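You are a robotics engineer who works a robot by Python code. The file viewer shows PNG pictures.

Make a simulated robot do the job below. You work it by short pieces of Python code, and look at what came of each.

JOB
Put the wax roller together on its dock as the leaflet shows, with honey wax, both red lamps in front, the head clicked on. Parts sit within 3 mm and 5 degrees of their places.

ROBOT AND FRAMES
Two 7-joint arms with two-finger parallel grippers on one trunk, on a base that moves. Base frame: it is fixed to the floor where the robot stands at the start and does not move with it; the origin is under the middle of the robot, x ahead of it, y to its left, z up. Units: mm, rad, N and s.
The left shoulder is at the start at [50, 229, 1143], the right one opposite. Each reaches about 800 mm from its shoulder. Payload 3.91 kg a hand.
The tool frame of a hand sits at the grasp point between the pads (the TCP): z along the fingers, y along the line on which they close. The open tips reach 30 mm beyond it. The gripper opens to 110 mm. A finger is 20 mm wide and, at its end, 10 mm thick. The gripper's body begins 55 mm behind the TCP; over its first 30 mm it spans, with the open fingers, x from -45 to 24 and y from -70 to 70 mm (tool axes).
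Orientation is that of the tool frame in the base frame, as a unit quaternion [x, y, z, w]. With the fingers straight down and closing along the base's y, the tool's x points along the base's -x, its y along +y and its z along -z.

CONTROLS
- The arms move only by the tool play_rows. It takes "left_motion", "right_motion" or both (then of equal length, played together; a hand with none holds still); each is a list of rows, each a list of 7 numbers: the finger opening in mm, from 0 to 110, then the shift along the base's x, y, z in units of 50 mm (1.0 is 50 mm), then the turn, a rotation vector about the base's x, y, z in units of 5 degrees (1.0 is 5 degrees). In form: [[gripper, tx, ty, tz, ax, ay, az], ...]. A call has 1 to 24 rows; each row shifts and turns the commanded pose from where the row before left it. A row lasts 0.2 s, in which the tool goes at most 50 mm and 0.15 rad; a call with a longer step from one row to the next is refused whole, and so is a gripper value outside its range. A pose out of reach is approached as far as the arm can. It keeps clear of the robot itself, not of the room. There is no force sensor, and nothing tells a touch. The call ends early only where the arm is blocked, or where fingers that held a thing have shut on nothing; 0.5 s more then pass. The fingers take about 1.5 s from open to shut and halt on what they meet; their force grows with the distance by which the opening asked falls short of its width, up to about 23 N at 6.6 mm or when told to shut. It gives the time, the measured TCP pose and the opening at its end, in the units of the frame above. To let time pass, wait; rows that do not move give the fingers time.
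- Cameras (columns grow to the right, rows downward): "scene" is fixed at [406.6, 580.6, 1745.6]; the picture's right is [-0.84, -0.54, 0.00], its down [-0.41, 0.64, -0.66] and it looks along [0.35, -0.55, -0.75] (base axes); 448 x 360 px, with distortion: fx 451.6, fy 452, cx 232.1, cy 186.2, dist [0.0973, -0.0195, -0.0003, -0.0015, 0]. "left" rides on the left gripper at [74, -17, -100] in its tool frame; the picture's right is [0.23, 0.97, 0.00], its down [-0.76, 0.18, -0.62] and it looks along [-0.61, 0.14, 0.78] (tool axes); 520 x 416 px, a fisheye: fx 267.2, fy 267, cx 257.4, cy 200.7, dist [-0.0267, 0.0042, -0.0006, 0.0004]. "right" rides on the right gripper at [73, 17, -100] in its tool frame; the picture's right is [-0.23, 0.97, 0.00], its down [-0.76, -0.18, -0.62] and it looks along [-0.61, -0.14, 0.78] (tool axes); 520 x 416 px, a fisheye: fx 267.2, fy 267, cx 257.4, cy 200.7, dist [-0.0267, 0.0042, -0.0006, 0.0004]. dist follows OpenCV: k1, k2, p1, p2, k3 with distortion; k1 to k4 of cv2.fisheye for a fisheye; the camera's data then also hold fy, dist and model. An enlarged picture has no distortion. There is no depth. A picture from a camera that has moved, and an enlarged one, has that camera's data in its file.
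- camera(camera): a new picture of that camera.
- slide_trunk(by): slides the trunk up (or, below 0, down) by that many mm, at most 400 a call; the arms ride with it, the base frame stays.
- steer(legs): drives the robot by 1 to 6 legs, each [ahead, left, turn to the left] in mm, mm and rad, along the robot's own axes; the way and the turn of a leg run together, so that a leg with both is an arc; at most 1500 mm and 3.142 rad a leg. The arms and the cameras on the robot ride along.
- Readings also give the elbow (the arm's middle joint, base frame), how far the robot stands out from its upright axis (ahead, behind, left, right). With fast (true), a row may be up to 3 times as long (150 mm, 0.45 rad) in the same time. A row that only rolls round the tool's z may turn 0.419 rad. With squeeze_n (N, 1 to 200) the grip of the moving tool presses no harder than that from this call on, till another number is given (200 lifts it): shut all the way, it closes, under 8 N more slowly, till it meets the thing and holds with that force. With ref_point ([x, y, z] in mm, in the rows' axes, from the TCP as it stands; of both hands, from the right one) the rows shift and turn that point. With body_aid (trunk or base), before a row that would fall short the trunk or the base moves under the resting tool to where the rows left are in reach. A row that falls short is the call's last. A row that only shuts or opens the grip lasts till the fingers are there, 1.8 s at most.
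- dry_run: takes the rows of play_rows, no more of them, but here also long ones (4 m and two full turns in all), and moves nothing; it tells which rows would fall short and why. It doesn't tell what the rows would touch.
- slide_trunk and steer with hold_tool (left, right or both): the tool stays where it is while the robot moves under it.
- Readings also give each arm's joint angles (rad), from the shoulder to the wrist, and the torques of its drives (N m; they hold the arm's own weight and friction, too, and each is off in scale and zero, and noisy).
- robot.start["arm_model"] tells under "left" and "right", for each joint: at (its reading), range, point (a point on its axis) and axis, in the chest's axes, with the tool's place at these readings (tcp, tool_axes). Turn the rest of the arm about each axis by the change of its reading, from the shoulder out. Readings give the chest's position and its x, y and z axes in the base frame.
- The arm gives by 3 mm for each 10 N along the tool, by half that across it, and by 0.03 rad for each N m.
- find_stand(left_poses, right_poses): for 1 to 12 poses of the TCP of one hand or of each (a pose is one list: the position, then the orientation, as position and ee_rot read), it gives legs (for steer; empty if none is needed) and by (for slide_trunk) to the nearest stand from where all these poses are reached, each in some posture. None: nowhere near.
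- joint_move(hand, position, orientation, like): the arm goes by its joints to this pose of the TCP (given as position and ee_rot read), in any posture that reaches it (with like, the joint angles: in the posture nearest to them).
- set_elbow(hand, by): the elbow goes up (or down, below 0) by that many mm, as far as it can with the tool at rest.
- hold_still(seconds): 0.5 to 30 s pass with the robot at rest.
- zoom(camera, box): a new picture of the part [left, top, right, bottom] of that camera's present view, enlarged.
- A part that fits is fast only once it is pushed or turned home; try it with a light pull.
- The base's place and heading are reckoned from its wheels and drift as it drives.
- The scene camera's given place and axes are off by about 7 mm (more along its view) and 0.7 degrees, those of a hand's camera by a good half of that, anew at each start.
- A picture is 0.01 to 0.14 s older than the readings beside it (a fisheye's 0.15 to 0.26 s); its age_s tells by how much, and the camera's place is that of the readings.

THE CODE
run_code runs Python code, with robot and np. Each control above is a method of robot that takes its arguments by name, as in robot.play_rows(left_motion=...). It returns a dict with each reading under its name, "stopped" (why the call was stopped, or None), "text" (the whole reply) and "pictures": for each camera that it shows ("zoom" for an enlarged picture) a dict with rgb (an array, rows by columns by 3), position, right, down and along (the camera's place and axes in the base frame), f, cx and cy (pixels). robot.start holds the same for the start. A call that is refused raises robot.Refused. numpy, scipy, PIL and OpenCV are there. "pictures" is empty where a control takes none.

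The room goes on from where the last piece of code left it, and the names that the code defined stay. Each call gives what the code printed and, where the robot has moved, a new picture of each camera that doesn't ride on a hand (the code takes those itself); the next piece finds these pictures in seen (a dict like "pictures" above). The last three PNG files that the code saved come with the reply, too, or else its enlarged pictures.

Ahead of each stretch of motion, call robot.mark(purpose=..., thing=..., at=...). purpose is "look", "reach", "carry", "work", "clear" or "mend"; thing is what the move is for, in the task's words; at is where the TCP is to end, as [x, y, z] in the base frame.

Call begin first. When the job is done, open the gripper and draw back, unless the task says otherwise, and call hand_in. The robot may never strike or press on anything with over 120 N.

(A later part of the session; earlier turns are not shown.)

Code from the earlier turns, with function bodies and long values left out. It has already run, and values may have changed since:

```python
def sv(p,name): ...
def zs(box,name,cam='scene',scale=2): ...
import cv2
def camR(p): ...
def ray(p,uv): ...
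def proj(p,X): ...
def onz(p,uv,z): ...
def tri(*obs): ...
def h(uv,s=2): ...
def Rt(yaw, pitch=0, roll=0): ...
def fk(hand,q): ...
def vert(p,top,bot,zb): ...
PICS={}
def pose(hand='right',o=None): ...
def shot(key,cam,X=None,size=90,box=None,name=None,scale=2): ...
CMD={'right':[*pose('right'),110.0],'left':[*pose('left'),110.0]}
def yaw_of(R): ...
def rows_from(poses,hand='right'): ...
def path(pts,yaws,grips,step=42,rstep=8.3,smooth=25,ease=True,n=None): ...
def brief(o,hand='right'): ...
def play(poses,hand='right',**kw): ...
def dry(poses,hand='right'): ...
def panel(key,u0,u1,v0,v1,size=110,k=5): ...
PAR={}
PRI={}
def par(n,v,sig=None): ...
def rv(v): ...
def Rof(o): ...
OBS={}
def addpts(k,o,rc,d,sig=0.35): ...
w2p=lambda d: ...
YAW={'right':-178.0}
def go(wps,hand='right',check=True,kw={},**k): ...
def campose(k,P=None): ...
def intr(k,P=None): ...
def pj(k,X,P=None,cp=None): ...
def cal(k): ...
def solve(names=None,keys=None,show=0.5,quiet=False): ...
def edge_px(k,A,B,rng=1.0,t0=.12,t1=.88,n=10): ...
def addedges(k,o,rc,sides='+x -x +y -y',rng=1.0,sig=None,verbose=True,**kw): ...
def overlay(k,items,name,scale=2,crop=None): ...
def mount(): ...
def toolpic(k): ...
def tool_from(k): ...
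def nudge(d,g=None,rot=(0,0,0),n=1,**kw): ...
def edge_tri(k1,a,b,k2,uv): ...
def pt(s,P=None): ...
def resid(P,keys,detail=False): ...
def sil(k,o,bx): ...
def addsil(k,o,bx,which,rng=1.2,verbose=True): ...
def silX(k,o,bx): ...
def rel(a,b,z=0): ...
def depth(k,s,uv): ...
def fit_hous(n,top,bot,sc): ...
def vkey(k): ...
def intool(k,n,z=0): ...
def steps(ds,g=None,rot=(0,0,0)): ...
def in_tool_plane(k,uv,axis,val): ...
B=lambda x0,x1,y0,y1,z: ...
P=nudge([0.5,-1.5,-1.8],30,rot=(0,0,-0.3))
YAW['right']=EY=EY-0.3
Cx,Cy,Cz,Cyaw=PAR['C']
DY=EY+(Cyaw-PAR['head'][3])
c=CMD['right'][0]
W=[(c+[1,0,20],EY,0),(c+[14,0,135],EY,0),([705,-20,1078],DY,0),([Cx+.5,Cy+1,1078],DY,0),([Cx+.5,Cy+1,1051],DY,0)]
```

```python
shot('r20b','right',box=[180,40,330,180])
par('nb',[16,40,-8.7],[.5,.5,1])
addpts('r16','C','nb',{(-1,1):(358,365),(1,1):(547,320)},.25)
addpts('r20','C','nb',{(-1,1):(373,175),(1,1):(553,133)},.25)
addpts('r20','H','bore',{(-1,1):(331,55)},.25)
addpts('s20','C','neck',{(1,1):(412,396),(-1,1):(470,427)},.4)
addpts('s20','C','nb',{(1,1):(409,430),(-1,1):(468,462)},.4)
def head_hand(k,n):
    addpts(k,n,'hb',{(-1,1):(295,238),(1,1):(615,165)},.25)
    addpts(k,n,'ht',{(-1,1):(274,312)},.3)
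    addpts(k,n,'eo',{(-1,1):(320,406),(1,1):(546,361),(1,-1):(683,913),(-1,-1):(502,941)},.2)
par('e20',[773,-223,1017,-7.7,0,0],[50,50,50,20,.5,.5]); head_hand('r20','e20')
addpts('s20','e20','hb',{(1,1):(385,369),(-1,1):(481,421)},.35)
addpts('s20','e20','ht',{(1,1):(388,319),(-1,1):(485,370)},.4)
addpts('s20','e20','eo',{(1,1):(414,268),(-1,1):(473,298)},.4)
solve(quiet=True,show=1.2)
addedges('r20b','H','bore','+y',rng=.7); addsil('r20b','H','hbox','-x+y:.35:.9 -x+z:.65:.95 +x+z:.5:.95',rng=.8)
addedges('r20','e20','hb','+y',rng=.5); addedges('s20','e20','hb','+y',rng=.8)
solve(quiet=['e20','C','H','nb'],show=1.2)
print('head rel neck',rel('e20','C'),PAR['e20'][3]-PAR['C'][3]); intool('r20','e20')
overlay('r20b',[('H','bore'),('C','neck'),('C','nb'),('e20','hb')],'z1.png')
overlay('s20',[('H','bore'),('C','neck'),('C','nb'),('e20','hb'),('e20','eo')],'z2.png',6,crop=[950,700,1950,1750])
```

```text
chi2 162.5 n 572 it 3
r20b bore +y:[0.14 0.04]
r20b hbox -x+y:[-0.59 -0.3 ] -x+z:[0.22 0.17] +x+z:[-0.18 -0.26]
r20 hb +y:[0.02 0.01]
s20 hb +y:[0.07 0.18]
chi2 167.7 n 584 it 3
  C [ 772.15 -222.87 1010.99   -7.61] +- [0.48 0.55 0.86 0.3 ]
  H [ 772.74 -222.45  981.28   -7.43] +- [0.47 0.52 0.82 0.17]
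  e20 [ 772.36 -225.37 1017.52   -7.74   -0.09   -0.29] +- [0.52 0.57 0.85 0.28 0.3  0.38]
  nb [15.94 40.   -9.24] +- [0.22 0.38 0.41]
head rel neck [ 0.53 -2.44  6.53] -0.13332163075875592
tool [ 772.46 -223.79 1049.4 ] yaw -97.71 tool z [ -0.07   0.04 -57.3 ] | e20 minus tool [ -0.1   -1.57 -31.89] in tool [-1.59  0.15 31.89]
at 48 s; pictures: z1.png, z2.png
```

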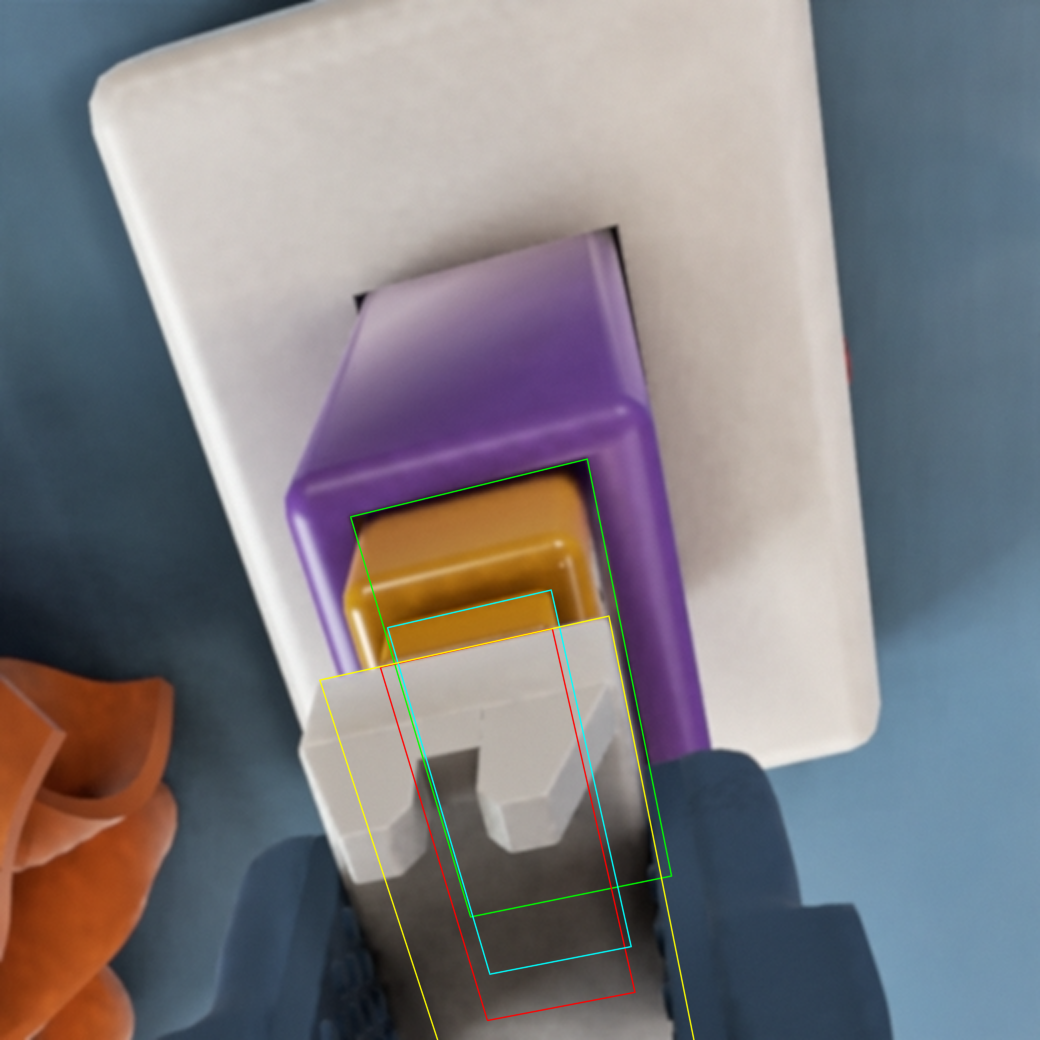

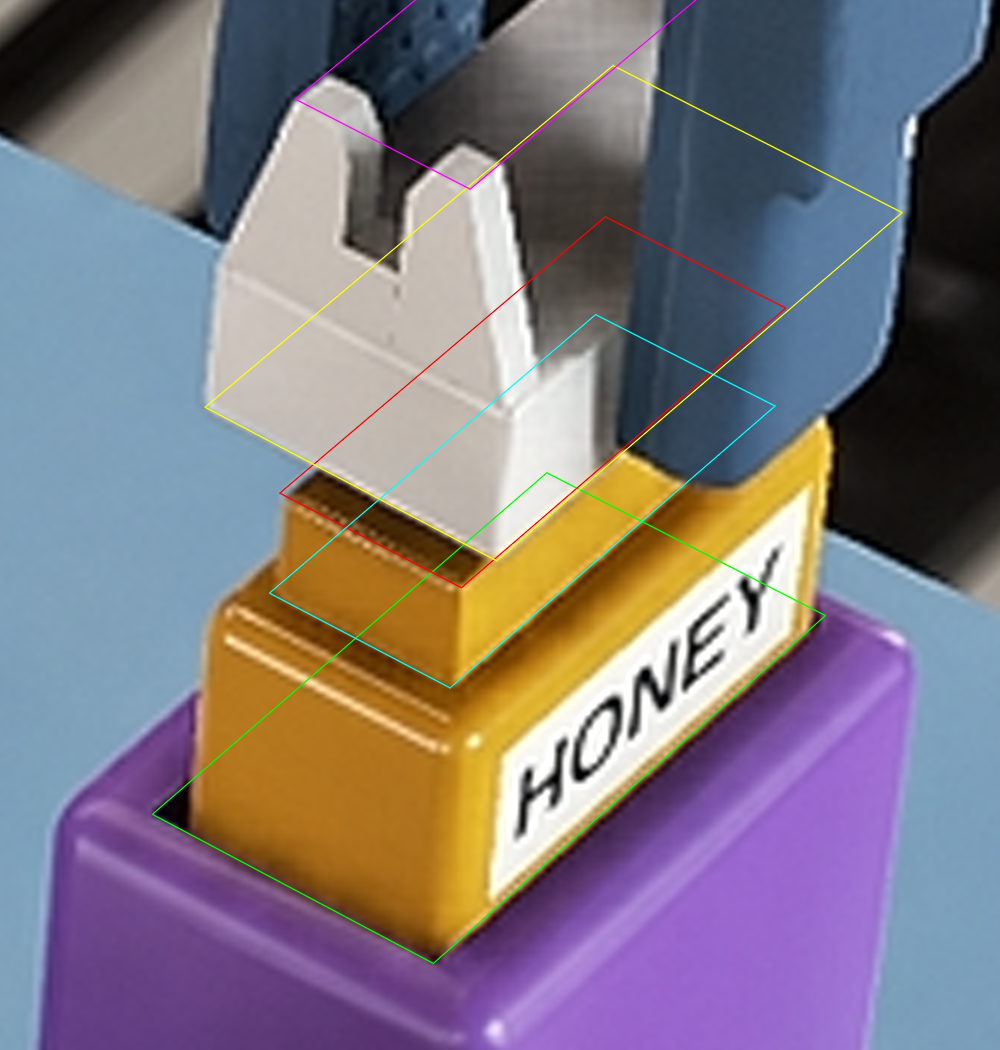

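```python
def track(k0,k1,uv0,guess,w=12,s=22):
    a=PICS[k0]['rgb'].astype(np.float32); b=PICS[k1]['rgb'].astype(np.float32)
    T=cv2.getRectSubPix(a,(2*w+1,2*w+1),tuple(map(float,uv0))); S=cv2.getRectSubPix(b,(2*(w+s)+1,)*2,tuple(map(float,guess)))
    M=cv2.matchTemplate(S,T,cv2.TM_CCOEFF_NORMED); j,i=np.unravel_index(M.argmax(),M.shape)
    if min(i,j)==0 or max(i,j)==2*s: return None,0
    f=lambda l,c,r:0.5*(l-r)/(l-2*c+r)
    return np.array(guess)+[i-s+f(*M[j,i-1:i+2]),j-s+f(*M[j-1:j+2,i])],M.max()
def follow(k0,k1,specs,ren={},sig=.2,w=12,thr=.85):
    """carry model points from a fitted picture into a new one"""
    sc=[]
    for s in specs:
        s1=(ren.get(s[0],s[0]),)+s[1:]
        uv,q=track(k0,k1,pj(k0,pt(s))[0][0],pj(k1,pt(s1))[0][0],w=w); sc.append(round(float(q),2))
        if q>thr: OBS[(k1,s1)]=('p',uv,sig)
    print(k1,sc)
addpts('r20b','dock','pocket',{(-1,1):(353,296),(1,1):(618,223)},.25)
play(steps([[-.2,2.5,-2],[-.2,2.5,-4.8]],rot=(0,0,.1)))
HP=[('eo',1,1),('eo',-1,1),('ht',1,1),('ht',-1,1)]
def head_check(i,prev,dz,hand_pts=True):
    n='e%d'%i; p='e%d'%prev
    shot('r%d'%i,'right',box=[180,100,330,240],name='z1.png'); shot('r%db'%i,'right',box=[180,40,330,180]); shot('s%d'%i,'scene',X=[772,-221,1005],size=62,name='z2.png')
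    par(n,np.r_[PAR[p][:3]+dz,-7.7,0,0],[50,50,50,20,.5,.5])
    follow('r%d'%prev,'r%d'%i,[(p,)+s for s in (('eo',1,1),('eo',-1,1),('eo',1,-1),('eo',-1,-1),('ht',-1,1))],{p:n},thr=.8)
    follow('r%db'%prev,'r%db'%i,[('dock','pocket',1,1),('dock','pocket',-1,1),('H','bore',1,1),('H','bore',-1,1)],w=8)
    follow('s%d'%prev,'s%d'%i,[(p,)+s for s in HP],{p:n},sig=.3,thr=.75)
    keys=[k for k in OBS if k[0] in ('r%d'%i,'r%db'%i,'s%d'%i)]
    solve([n,PICS['r%d'%i]['vk']],keys,show=.6); print('head rel neck',rel(n,'C'),PAR[n][3]-PAR['C'][3]); intool('r%d'%i,n)
head_check(21,20,[0,2.5,-4.8])
```

```text
t 48.9 pos [ 772.8 -221.6 1044.7] err [ 0.25 -2.12 -1.5 ] roterr(deg) [ 0.1   0.24 -0.22] open 25.3 stop None
   q [1.646, 1.593, -1.637, 1.41, -1.571, 1.578, -1.185] tau [2.73, 0.98, 6.06, -0.05, -0.16, -0.1, 0.16] elbow [474.4, -276.5, 1234.6] chest [193.7, 188.0, 1232.0]
r21 [0.98, 1.0, 0.99, 1.0, 0.88]
r21b [1.0, 0.99, 0.99, 0.99]
s21 [0.99, 0.99, 0.89, 0.94]
chi2 8.9 n 26 it 2
  e21 [ 772.63 -222.74 1013.17   -7.93   -0.27   -0.08] +- [0.23 0.29 0.32 0.26 0.33 0.36]
  v_right_772.8_-221.6_1044.7 [ 0.48  0.24  0.88  0.02  0.07 -0.  ] +- [0.34 0.39 0.41 0.09 0.08 0.15]
   res ('s21', ('e21', 'ht', 1, 1)) [-0.42  0.75]
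head rel neck [0.46 0.2  2.18] -0.3249018829354595
tool [ 772.99 -220.75 1045.4 ] yaw -97.9 tool z [  0.06   0.08 -57.3 ] | e21 minus tool [ -0.36  -1.98 -32.24] in tool [-2.06 -0.11 32.23]
at 49 s; pictures: scene, z1.png, z2.png
```

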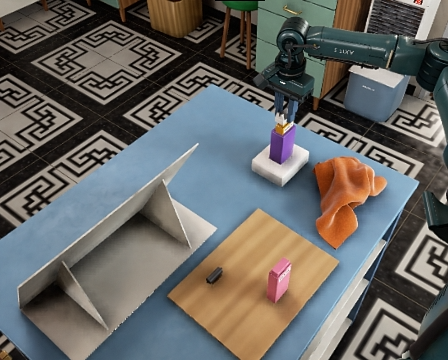

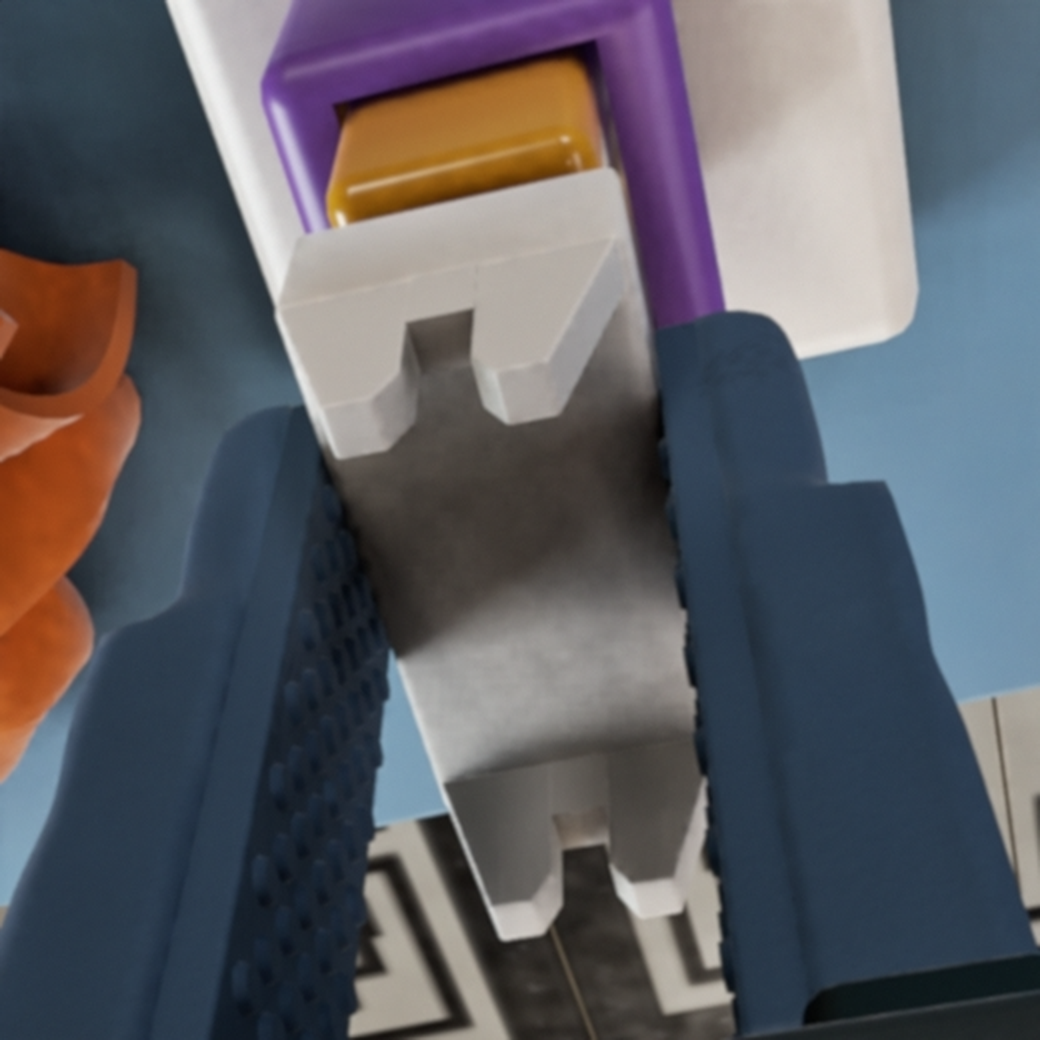

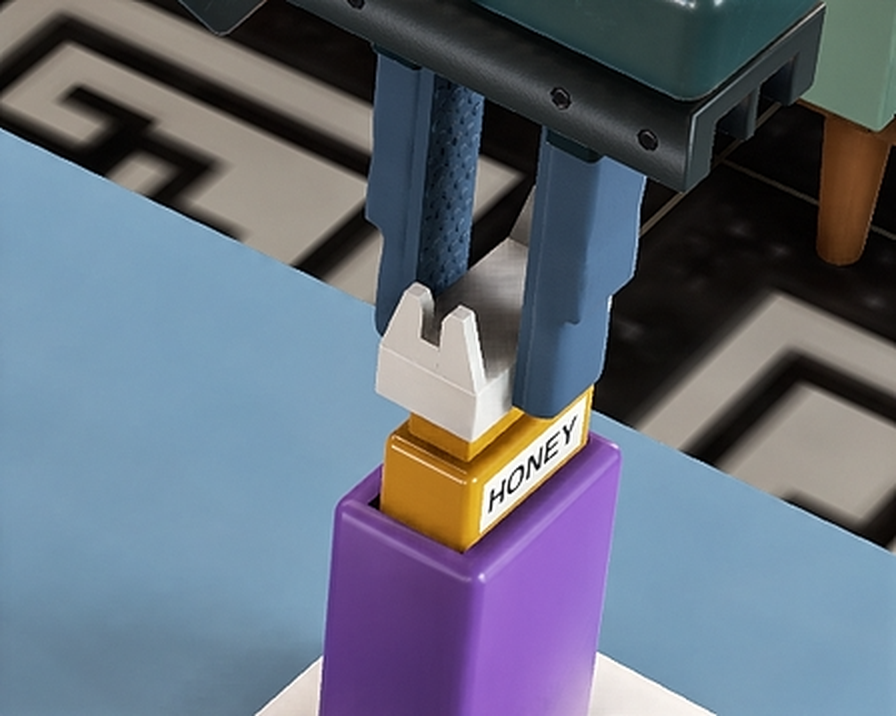

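```python
robot.mark(purpose='work',thing='press the roller head on until it clicks',at=[772.5,-221,1034])
play(steps([[-.4,-.1,-z] for z in (2,5,8,11,14.5)],rot=(0,0,.2)))
head_check(22,21,[0,0,-10])
```

```text
t 50.4 pos [ 773.5 -220.6 1035.8] err [ 1.35 -1.02  4.1 ] roterr(deg) [ 0.07 -0.25  0.23] open 25.3 stop None
   q [1.623, 1.592, -1.649, 1.41, -1.567, 1.539, -1.194] tau [0.63, 0.28, 3.29, 0.05, 0.29, -0.23, 0.12] elbow [474.4, -276.5, 1234.6] chest [193.3, 188.5, 1232.8]
r22 [0.99, 0.95, 0.96, 0.99, 0.96]
r22b [0.99, 0.98, 0.99, 0.95]
s22 [0.98, 0.97, 0.97, 0.95]
chi2 40.3 n 26 it 4
  e22 [ 771.66 -222.12 1003.15   -7.86    0.38    0.52] +- [0.24 0.31 0.33 0.29 0.34 0.37]
  v_right_773.5_-220.6_1035.8 [ 0.16  0.64  0.04  0.08  0.   -0.03] +- [0.34 0.39 0.42 0.09 0.08 0.15]
   res ('r22', ('e22', 'eo', -1, 1)) [-0.56 -0.86]
   res ('r22', ('e22', 'eo', 1, -1)) [ 0.89 -0.17]
head rel neck [-0.59  0.68 -7.84] -0.2506658176031076
tool [ 772.42 -220.62 1034.86] yaw -97.38 tool z [  0.28   0.   -57.3 ] | e22 minus tool [ -0.76  -1.5  -31.71] in tool [-1.6  -0.72 31.71]
at 50 s; pictures: scene, z1.png, z2.png
```

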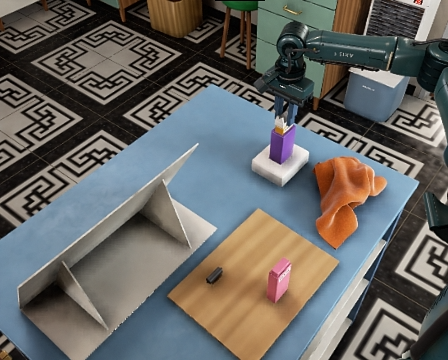

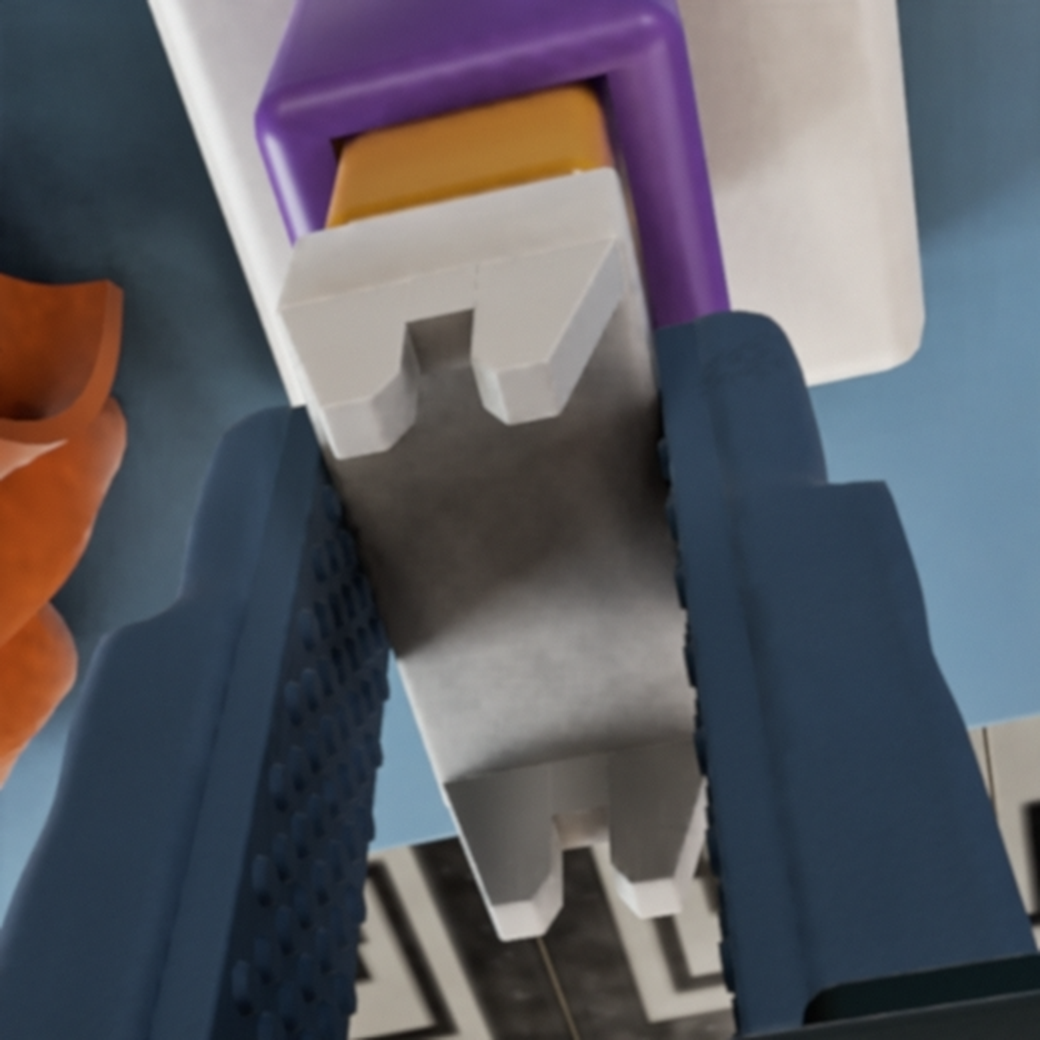

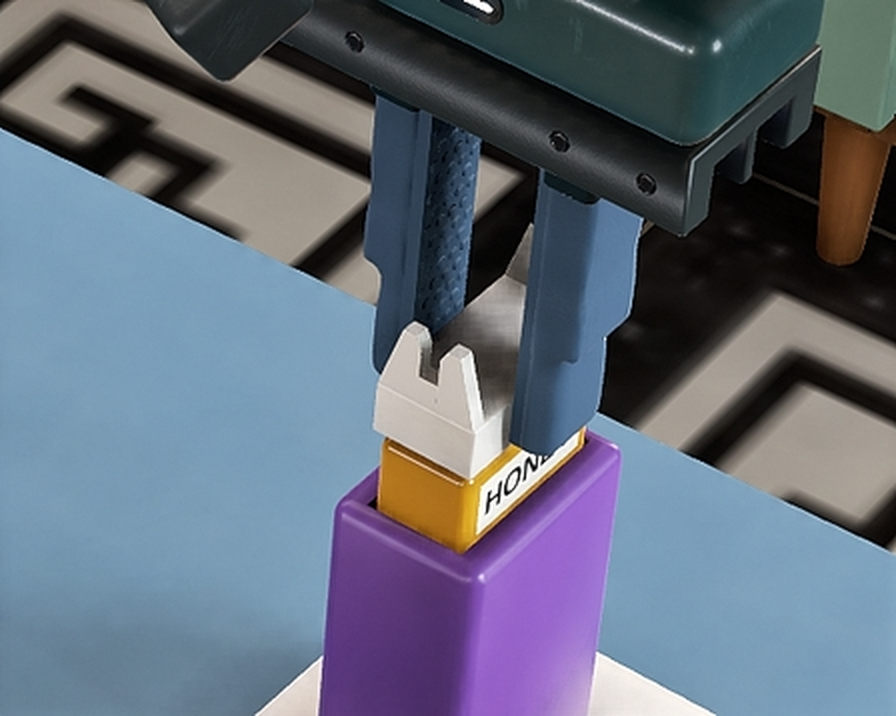

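```python
play(steps([[0,0,-2],[0,0,-4],[0,0,-4]]))
head_check(23,20,[-.5,3,-15])
```

```text
t 51.0 pos [ 772.2 -220.7 1032.4] err [ 0.05 -1.12  4.7 ] roterr(deg) [-0.02 -0.32  0.07] open 25.3 stop None
   q [1.618, 1.592, -1.651, 1.408, -1.567, 1.534, -1.194] tau [-0.6, -0.04, 2.04, 0.47, 0.46, -0.42, 0.17] elbow [474.4, -276.5, 1234.6] chest [191.8, 188.8, 1233.4]
r23 [0.98, 0.95, 0.94, 0.99, 0.0]
r23b [0.99, 0.98, 0.99, 0.93]
s23 [0.99, 0.99, 0.89, 0.94]
chi2 32.0 n 24 it 3
  e23 [ 771.97 -222.45 1001.06   -8.21    0.04   -0.18] +- [0.26 0.37 0.35 0.3  0.37 0.4 ]
  v_right_772.2_-220.7_1032.4 [-0.03  0.65  0.74  0.05  0.16  0.02] +- [0.36 0.4  0.44 0.09 0.09 0.15]
   res ('r23', ('e23', 'eo', -1, 1)) [-0.24 -0.81]
   res ('r23', ('e23', 'eo', 1, -1)) [ 0.77 -0.08]
head rel neck [-0.24  0.39 -9.93] -0.6049395318377844
tool [ 772.49 -220.21 1033.51] yaw -97.46 tool z [  0.2   -0.01 -57.3 ] | e23 minus tool [ -0.52  -2.24 -32.45] in tool [-2.3  -0.34 32.45]
at 51 s; pictures: scene, z1.png, z2.png
```

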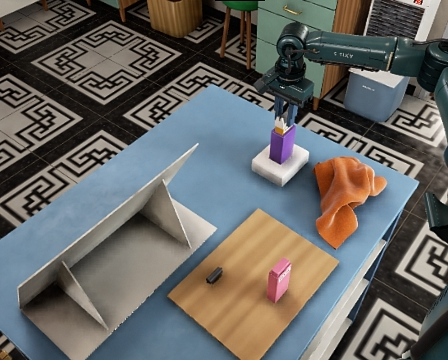

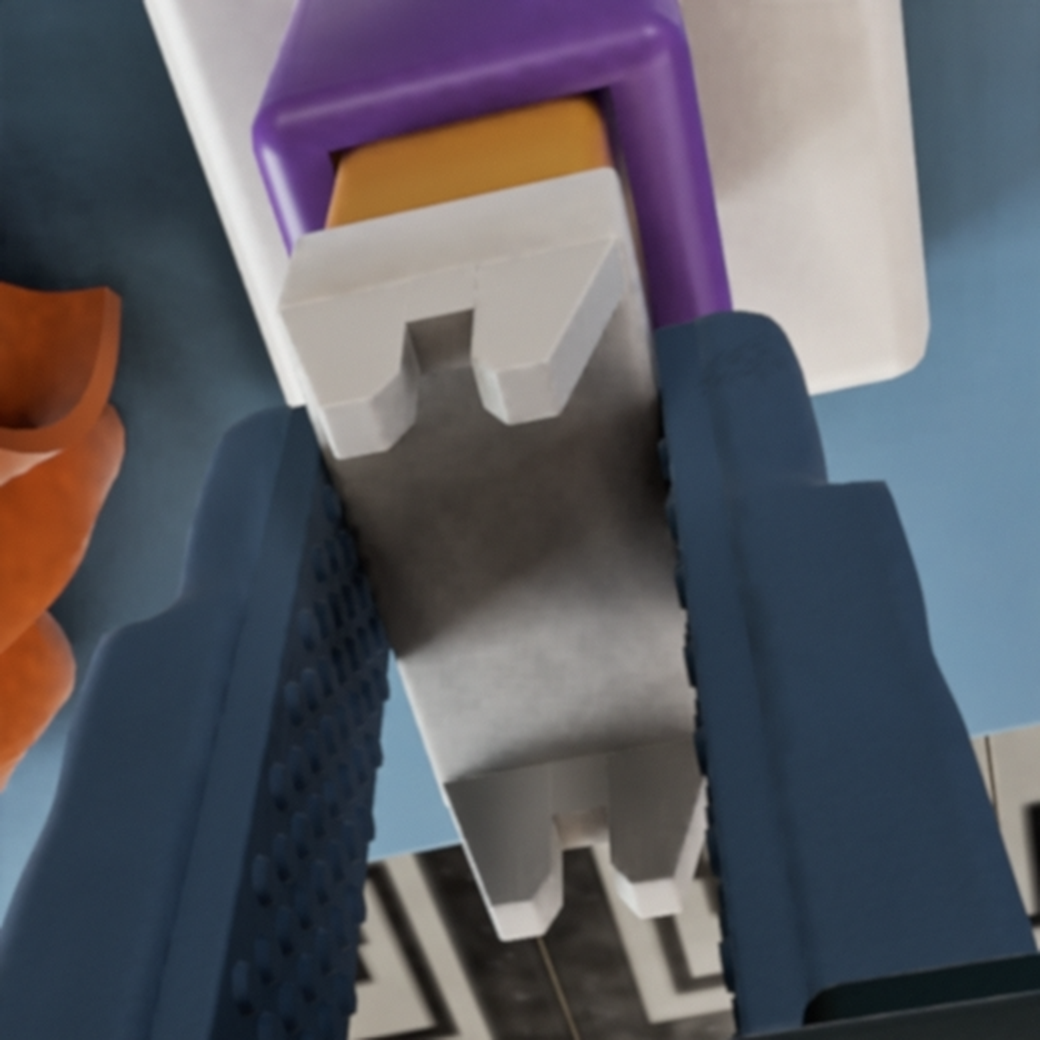

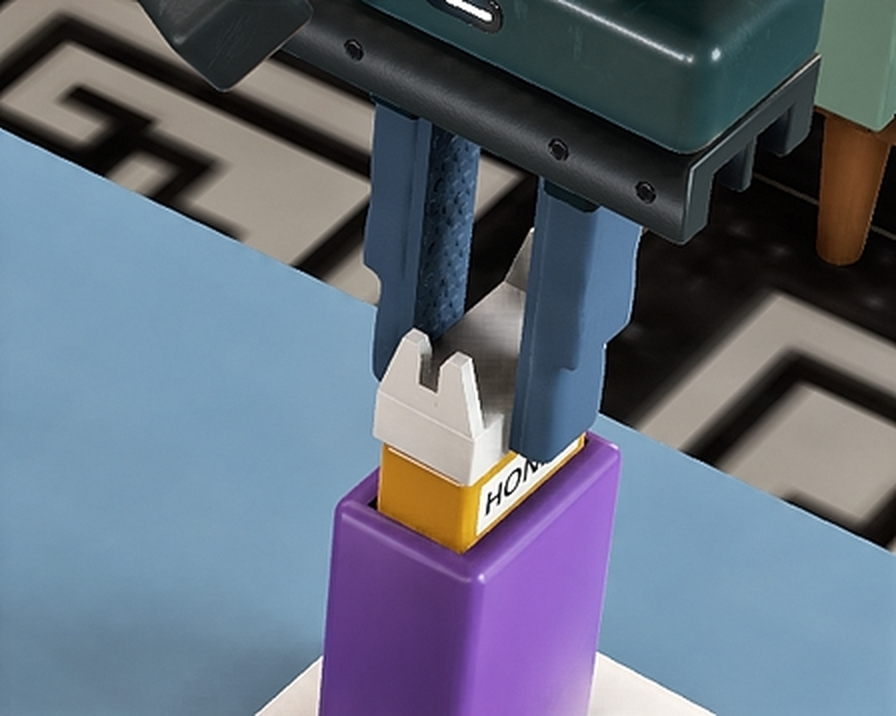

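```python
robot.mark(purpose='work',thing='light pull on the roller head to check the click',at=[772.5,-221,1039])
play(steps([[0,0,5],[0,0,9],[0,0,12]]))
head_check(24,23,[0,0,5.5])
```

```text
t 51.9 pos [ 771.7 -221.9 1038.4] err [-0.45 -2.32 -1.3 ] roterr(deg) [0.25 0.07 0.15] open 25.3 stop None
   q [1.623, 1.595, -1.635, 1.412, -1.567, 1.557, -1.196] tau [3.5, 0.26, 6.64, -0.61, -0.23, 0.09, 0.14] elbow [478.6, -277.2, 1232.9] chest [193.6, 187.2, 1233.3]
r24 [0.99, 1.0, 0.99, 1.0, 0.96]
r24b [1.0, 0.99, 0.98, 0.82]
s24 [0.98, 0.98, 0.98, 0.95]
chi2 43.1 n 24 it 4
  e24 [ 771.48 -223.31 1005.38   -7.9     0.36   -0.07] +- [0.25 0.36 0.37 0.26 0.33 0.36]
  v_right_771.7_-221.9_1038.4 [ 0.3   0.45 -0.69  0.08  0.1   0.03] +- [0.4  0.48 0.43 0.1  0.09 0.15]
   res ('r24', ('e24', 'ht', -1, 1)) [0.05 3.04]
head rel neck [-0.61 -0.52 -5.61] -0.2891858040944353
tool [ 771.94 -221.44 1037.62] yaw -97.32 tool z [  0.06   0.18 -57.3 ] | e24 minus tool [ -0.47  -1.87 -32.23] in tool [-2.02 -0.25 32.23]
at 52 s; pictures: scene, z1.png, z2.png
```

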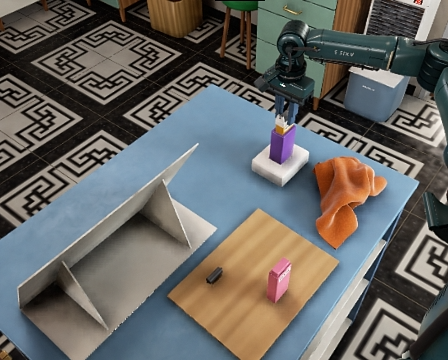

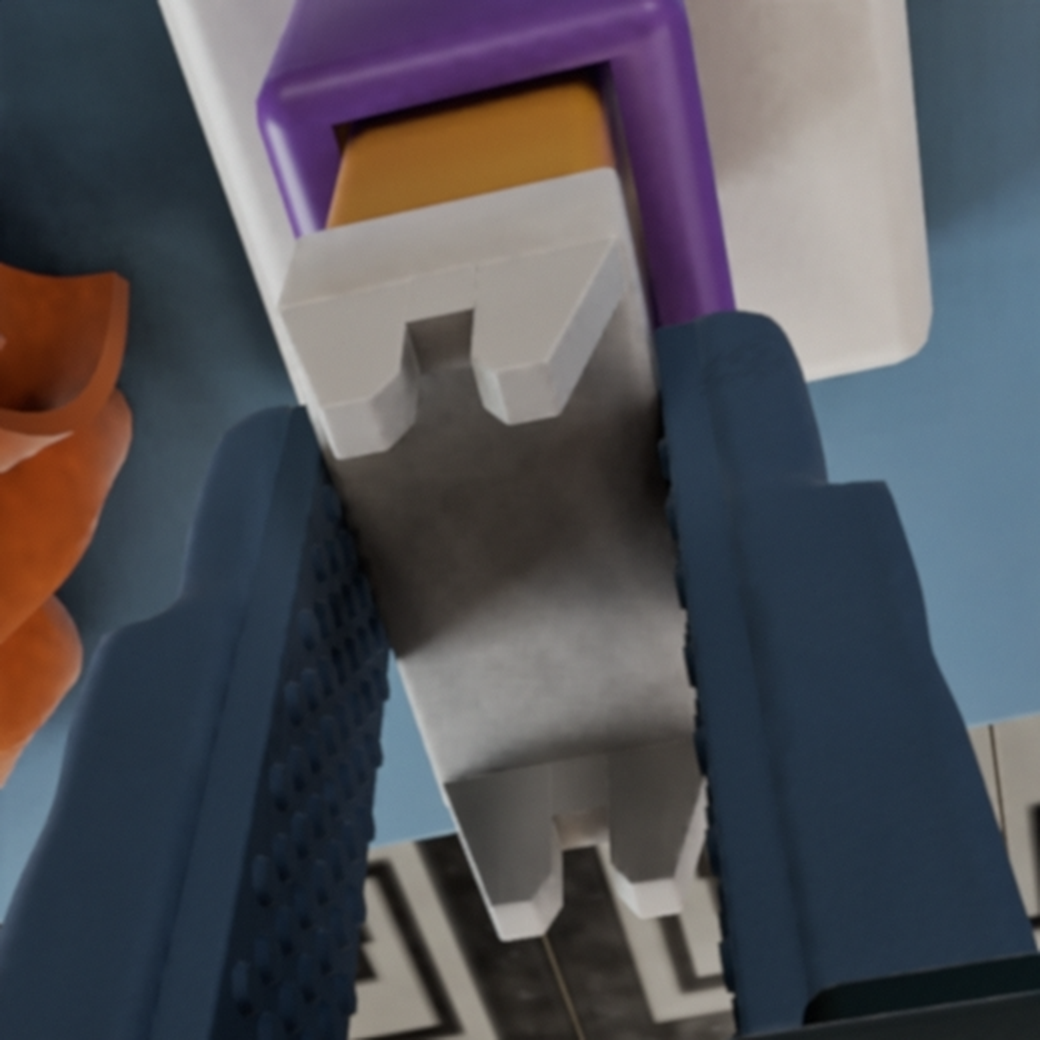

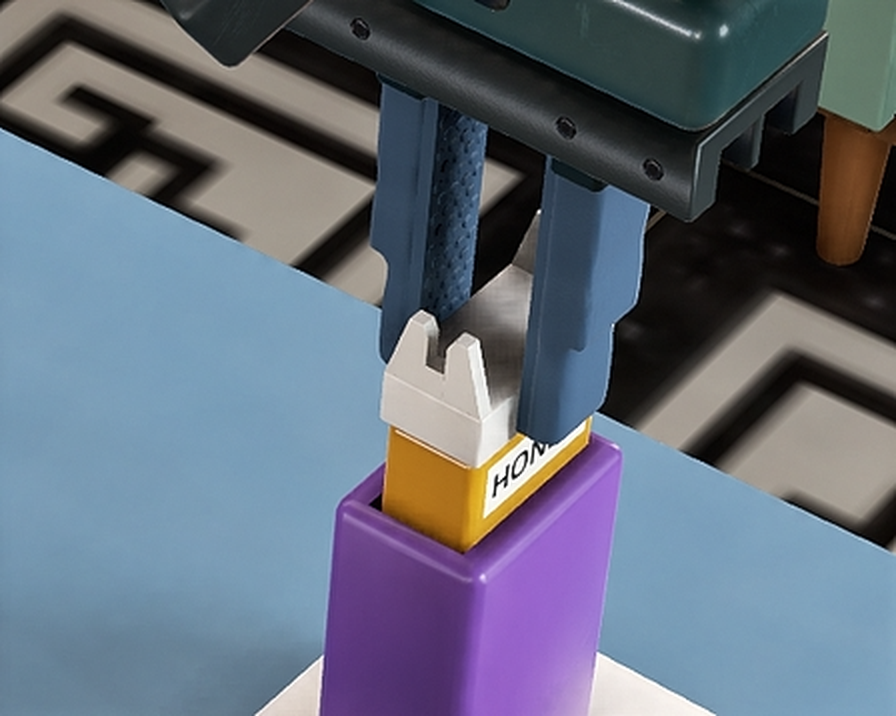

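```python
robot.mark(purpose='carry',thing='cartridge with head back onto its seat',at=[772.5,-221,1033])
play(steps([[.3,.3,-4],[.4,.5,-7.5]]))
robot.mark(purpose='clear',thing='roller head',at=[772.5,-221,1078])
play(steps([[0,0,0.5]],35)+steps([[0,0,2]],38)+steps([[0,0,13],[0,0,33],[0,0,46]],38))
shot('r25','right',X=[772,-222,1010],size=130,name='z1.png')
shot('r25b','right',box=[180,30,330,170])
shot('s25','scene',X=[772,-221,1005],size=62,name='z2.png')
```

```text
t 52.6 pos [ 772.4 -220.  1033.3] err [-0.15 -0.92  1.1 ] roterr(deg) [ 0.08 -0.09  0.15] open 25.3 stop None
   q [1.611, 1.592, -1.642, 1.41, -1.566, 1.538, -1.192] tau [2.13, 0.54, 5.15, 0.09, 0.06, -0.15, 0.16] elbow [476.2, -275.5, 1231.1] chest [193.0, 188.4, 1232.3]
t 54.3 pos [ 772.  -219.2 1078.5] err [-0.55 -0.12  0.3 ] roterr(deg) [ 0.08 -0.09  0.15] open 38.1 stop None
   q [1.663, 1.587, -1.55, 1.408, -1.59, 1.681, -1.192] tau [2.87, -0.15, 6.23, -0.26, -0.26, 0.07, 0.09] elbow [478.7, -274.8, 1235.8] chest [193.5, 188.1, 1232.2]
at 54 s; pictures: scene, z1.png, z2.png
```

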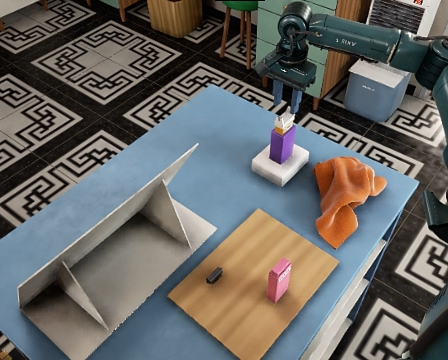

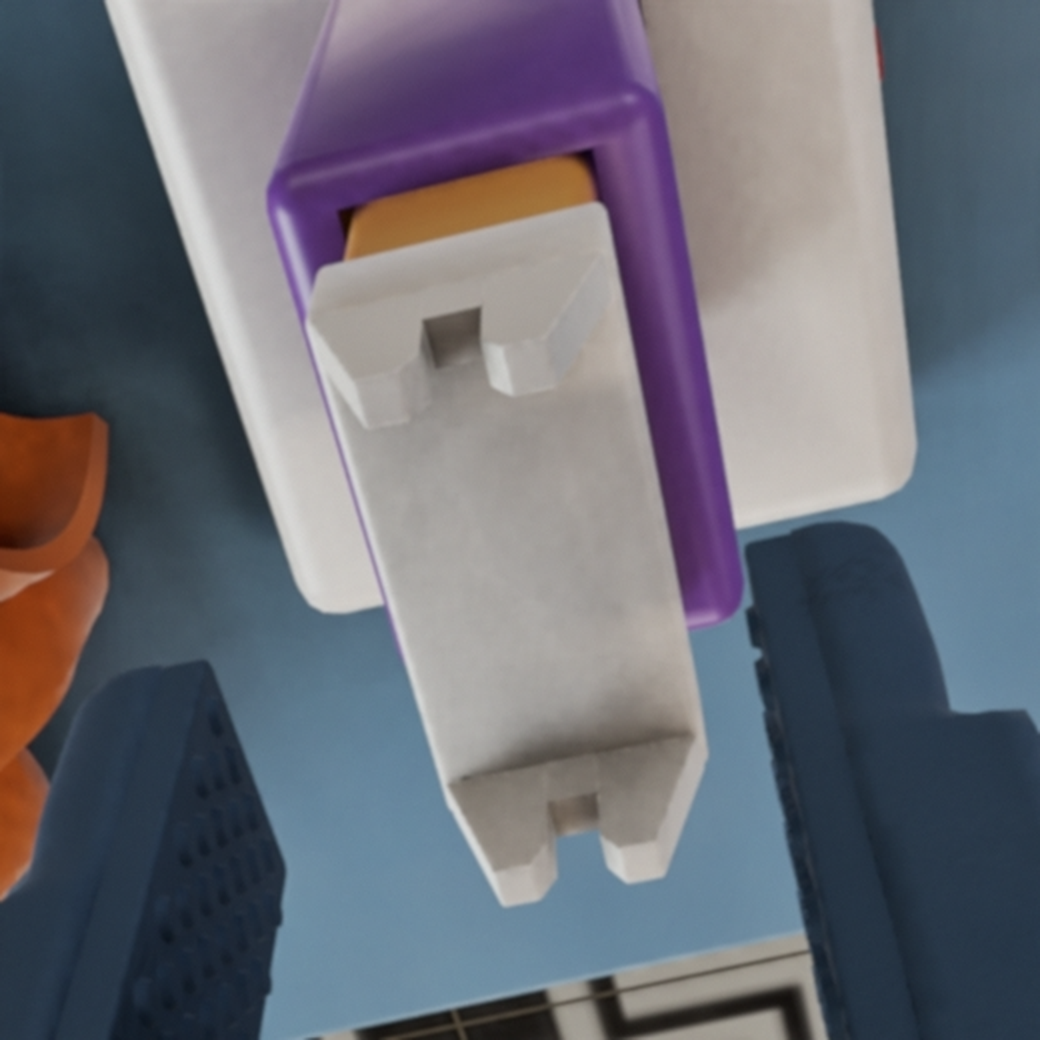

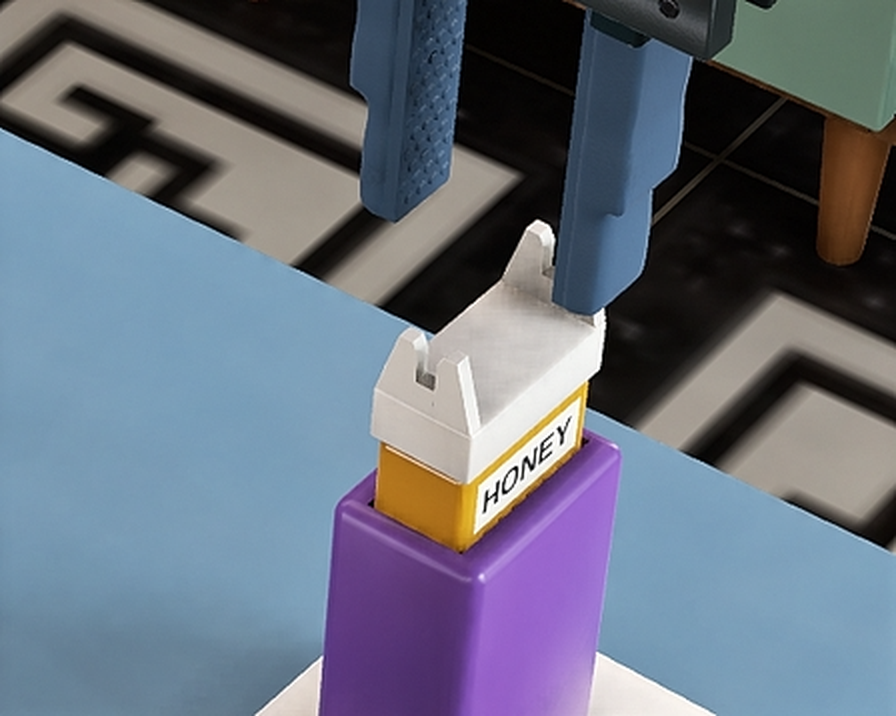

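```python
for key in [q for q in OBS if q[0].rstrip('b')[1:] in ('21','22','23','24')]: OBS.pop(key)
par('E',[772.5,-222,1001.3,-7.7],[50,50,50,20])
addpts('r25','E','hb',{(-1,1):(317,267),(1,1):(605,199)},.25)
addpts('r25','E','ht',{(-1,1):(304,320),(1,-1):(708,758)},.3)
addpts('r25','E','eo',{(-1,1):(355,381),(1,1):(544,337),(1,-1):(667,877),(-1,-1):(503,908)},.2)
addpts('r25','H','bore',{(-1,1):(337,211),(1,1):(593,149)},.25)
par('slot',[4.6,50,20.5],[2,2,3]); par('sloti',[4.6,42,20.5],[2,3,3]); par('ei',[15,42,30.6],[1,3,.3])
addpts('r25','E','slot',{(-1,1):(422,319),(1,1):(482,305),(-1,-1):(556,839),(1,-1):(600,830)},.3)
addpts('r25','E','sloti',{(-1,-1):(547,802),(1,-1):(597,792)},.3)
addpts('r25','E','ei',{(-1,1):(368,431),(1,1):(556,388),(1,-1):(656,839),(-1,-1):(491,870)},.3)
addpts('r20','e20','slot',{(-1,1):(406,323),(1,1):(473,308)},.3)
addpts('r20','e20','ei',{(-1,1):(336,460),(1,1):(559,417),(1,-1):(674,876),(-1,-1):(492,906)},.3)
addpts('s25','E','hb',{(1,1):(370,434),(-1,1):(467,486)},.35)
addpts('s25','E','eo',{(1,1):(400,335),(-1,1):(458,366),(1,-1):(538,220)},.4)
addpts('s25','E','slot',{(1,1):(416,382),(-1,1):(433,391)},.4)
par('rol',[725,166,856.5,-8],[50,50,50,20]); par('rb',[0,39,0,8],[.001,.001,.001,1]); par('rp',[0,50,0,2.1],[.001,3,.001,.5])
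for k,d in dict(s16_head={1:(229,336),-1:(382,185)},r10_small={1:(267,214),-1:(654,162)},r17_roll={1:(519,213),-1:(450,823)},r4_small={-1:(600,166)},r3_small={-1:(772,174),1:(520,239)},r1_small={-1:(260,710),1:(506,795)}).items():
    addpts(k,'rol','rp',{(0,s):uv for s,uv in d.items()},.35)
solve(quiet=True,show=1.2)
def cyl_sil(k,o,rc):
    t,_=campose(k); A,B=pt((o,rc,0,-1)),pt((o,rc,0,1)); e=(B-A)/np.linalg.norm(B-A); v=t-A; v=v-e*(v@e); L=np.linalg.norm(v); v/=L; r=PAR[rc][-1]
    return A,B,r,[sg*np.cross(e,v)*np.sqrt(1-(r/L)**2)+v*r/L for sg in (-1,1)]
def addcyl(k,o,rc,rng=1.,t0=.12,t1=.88,sides=(0,1)):
    A,B,r,ns=cyl_sil(k,o,rc); t,_=campose(k); out=[]
    for i in sides:
        n=ns[i]; e=edge_px(k,A+r*n,B+r*n,rng,t0,t1); key=(k,(o,rc,i+1,-1),(o,rc,i+1,1))
        if e is None or e[1]*e[3]>.6: OBS.pop(key,None); out.append(None); continue
        OBS[key]=('c',e[0],.08+.4/e[3]+e[1],np.sign(np.cross(A+n-t,B-A)@(A-t))); out.append(e[2])
    print(k,out)
for k in ('r10_small','r17_roll','r4_small','r3_small','r1_small','s16_head'): addcyl(k,'rol','rb')
solve(quiet=['E','H','slot','sloti','ei','eo','rol','rb','rp','head'],show=1.2)
def rolX(k,o):
    out=[]; a=np.linspace(0,2*np.pi,40); R=Rof(PAR[o])
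    for rc in ('rb','rp'):
        A,B,r,ns=cyl_sil(k,o,rc)
        out+=[list(Cn+r*np.column_stack([np.cos(a),0*a,np.sin(a)])@R.T) for Cn in (A,B)]
    return out
X,e=tri((cal('r17_roll'),h((333,367))),(cal('s16_head'),h((297,346)))); print('rail top corner',Rof(PAR['rol']).T@(X-PAR['rol'][:3]),e)
X,e=tri((cal('r17_roll'),h((313,724))),(cal('s16_head'),h((389,252))),(cal('r10_small'),h((559,259)))); print('rail top corner',Rof(PAR['rol']).T@(X-PAR['rol'][:3]),e)
overlay('r17_roll',rolX('r17_roll','rol'),'z1.png'); overlay('r10_small',rolX('r10_small','rol'),'z2.png',4,crop=[450,100,1400,650])
overlay('r25',[('E','hb'),('E','eo'),('E','ei'),('E','slot')],'z3.png')
```

```text
chi2 186.7 n 676 it 3
r10_small [array([ 0.39, -0.27]), array([-0.66, -0.56])]
r17_roll [array([-0.17, -0.13]), array([-0.45, -0.44])]
r4_small [array([ 0.04, -0.01]), array([-0.26, -0.37])]
r3_small [array([-0.06, -0.03]), array([-0.31, -0.25])]
r1_small [array([ 0.34, -0.33]), array([-0.57, -0.51])]
s16_head [array([-0.04, -0.05]), array([-0.38, -0.5 ])]
chi2 195.9 n 700 it 3
  E [ 773.01 -222.07 1001.15   -7.51] +- [0.45 0.53 0.82 0.22]
  H [ 772.91 -222.54  981.29   -7.41] +- [0.44 0.49 0.8  0.17]
  ei [14.91 41.7  30.62] +- [0.22 0.29 0.22]
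  eo [14.94 49.91 30.7 ] +- [0.1  0.16 0.21]
  head [636.62 184.87 848.52  -8.15] +- [0.44 0.39 0.71 0.14]
  rb [-0.   39.   -0.    7.84] +- [0.   0.   0.   0.05]
  rol [728.11 166.46 856.67  -8.15] +- [0.4  0.36 0.76 0.18]
  rp [ 0.   48.84  0.    2.1 ] +- [0.   0.24 0.   0.5 ]
  slot [ 4.61 50.05 20.95] +- [0.23 0.3  0.3 ]
  sloti [ 4.78 42.29 20.41] +- [0.42 1.8  1.45]
rail top corner [-10.32  14.78  -5.11] [0.1, 0.1]
rail top corner [-10.32 -14.83  -4.59] [0.1, 0.2, 0.3]
at 54 s; pictures: z1.png, z2.png, z3.png
```

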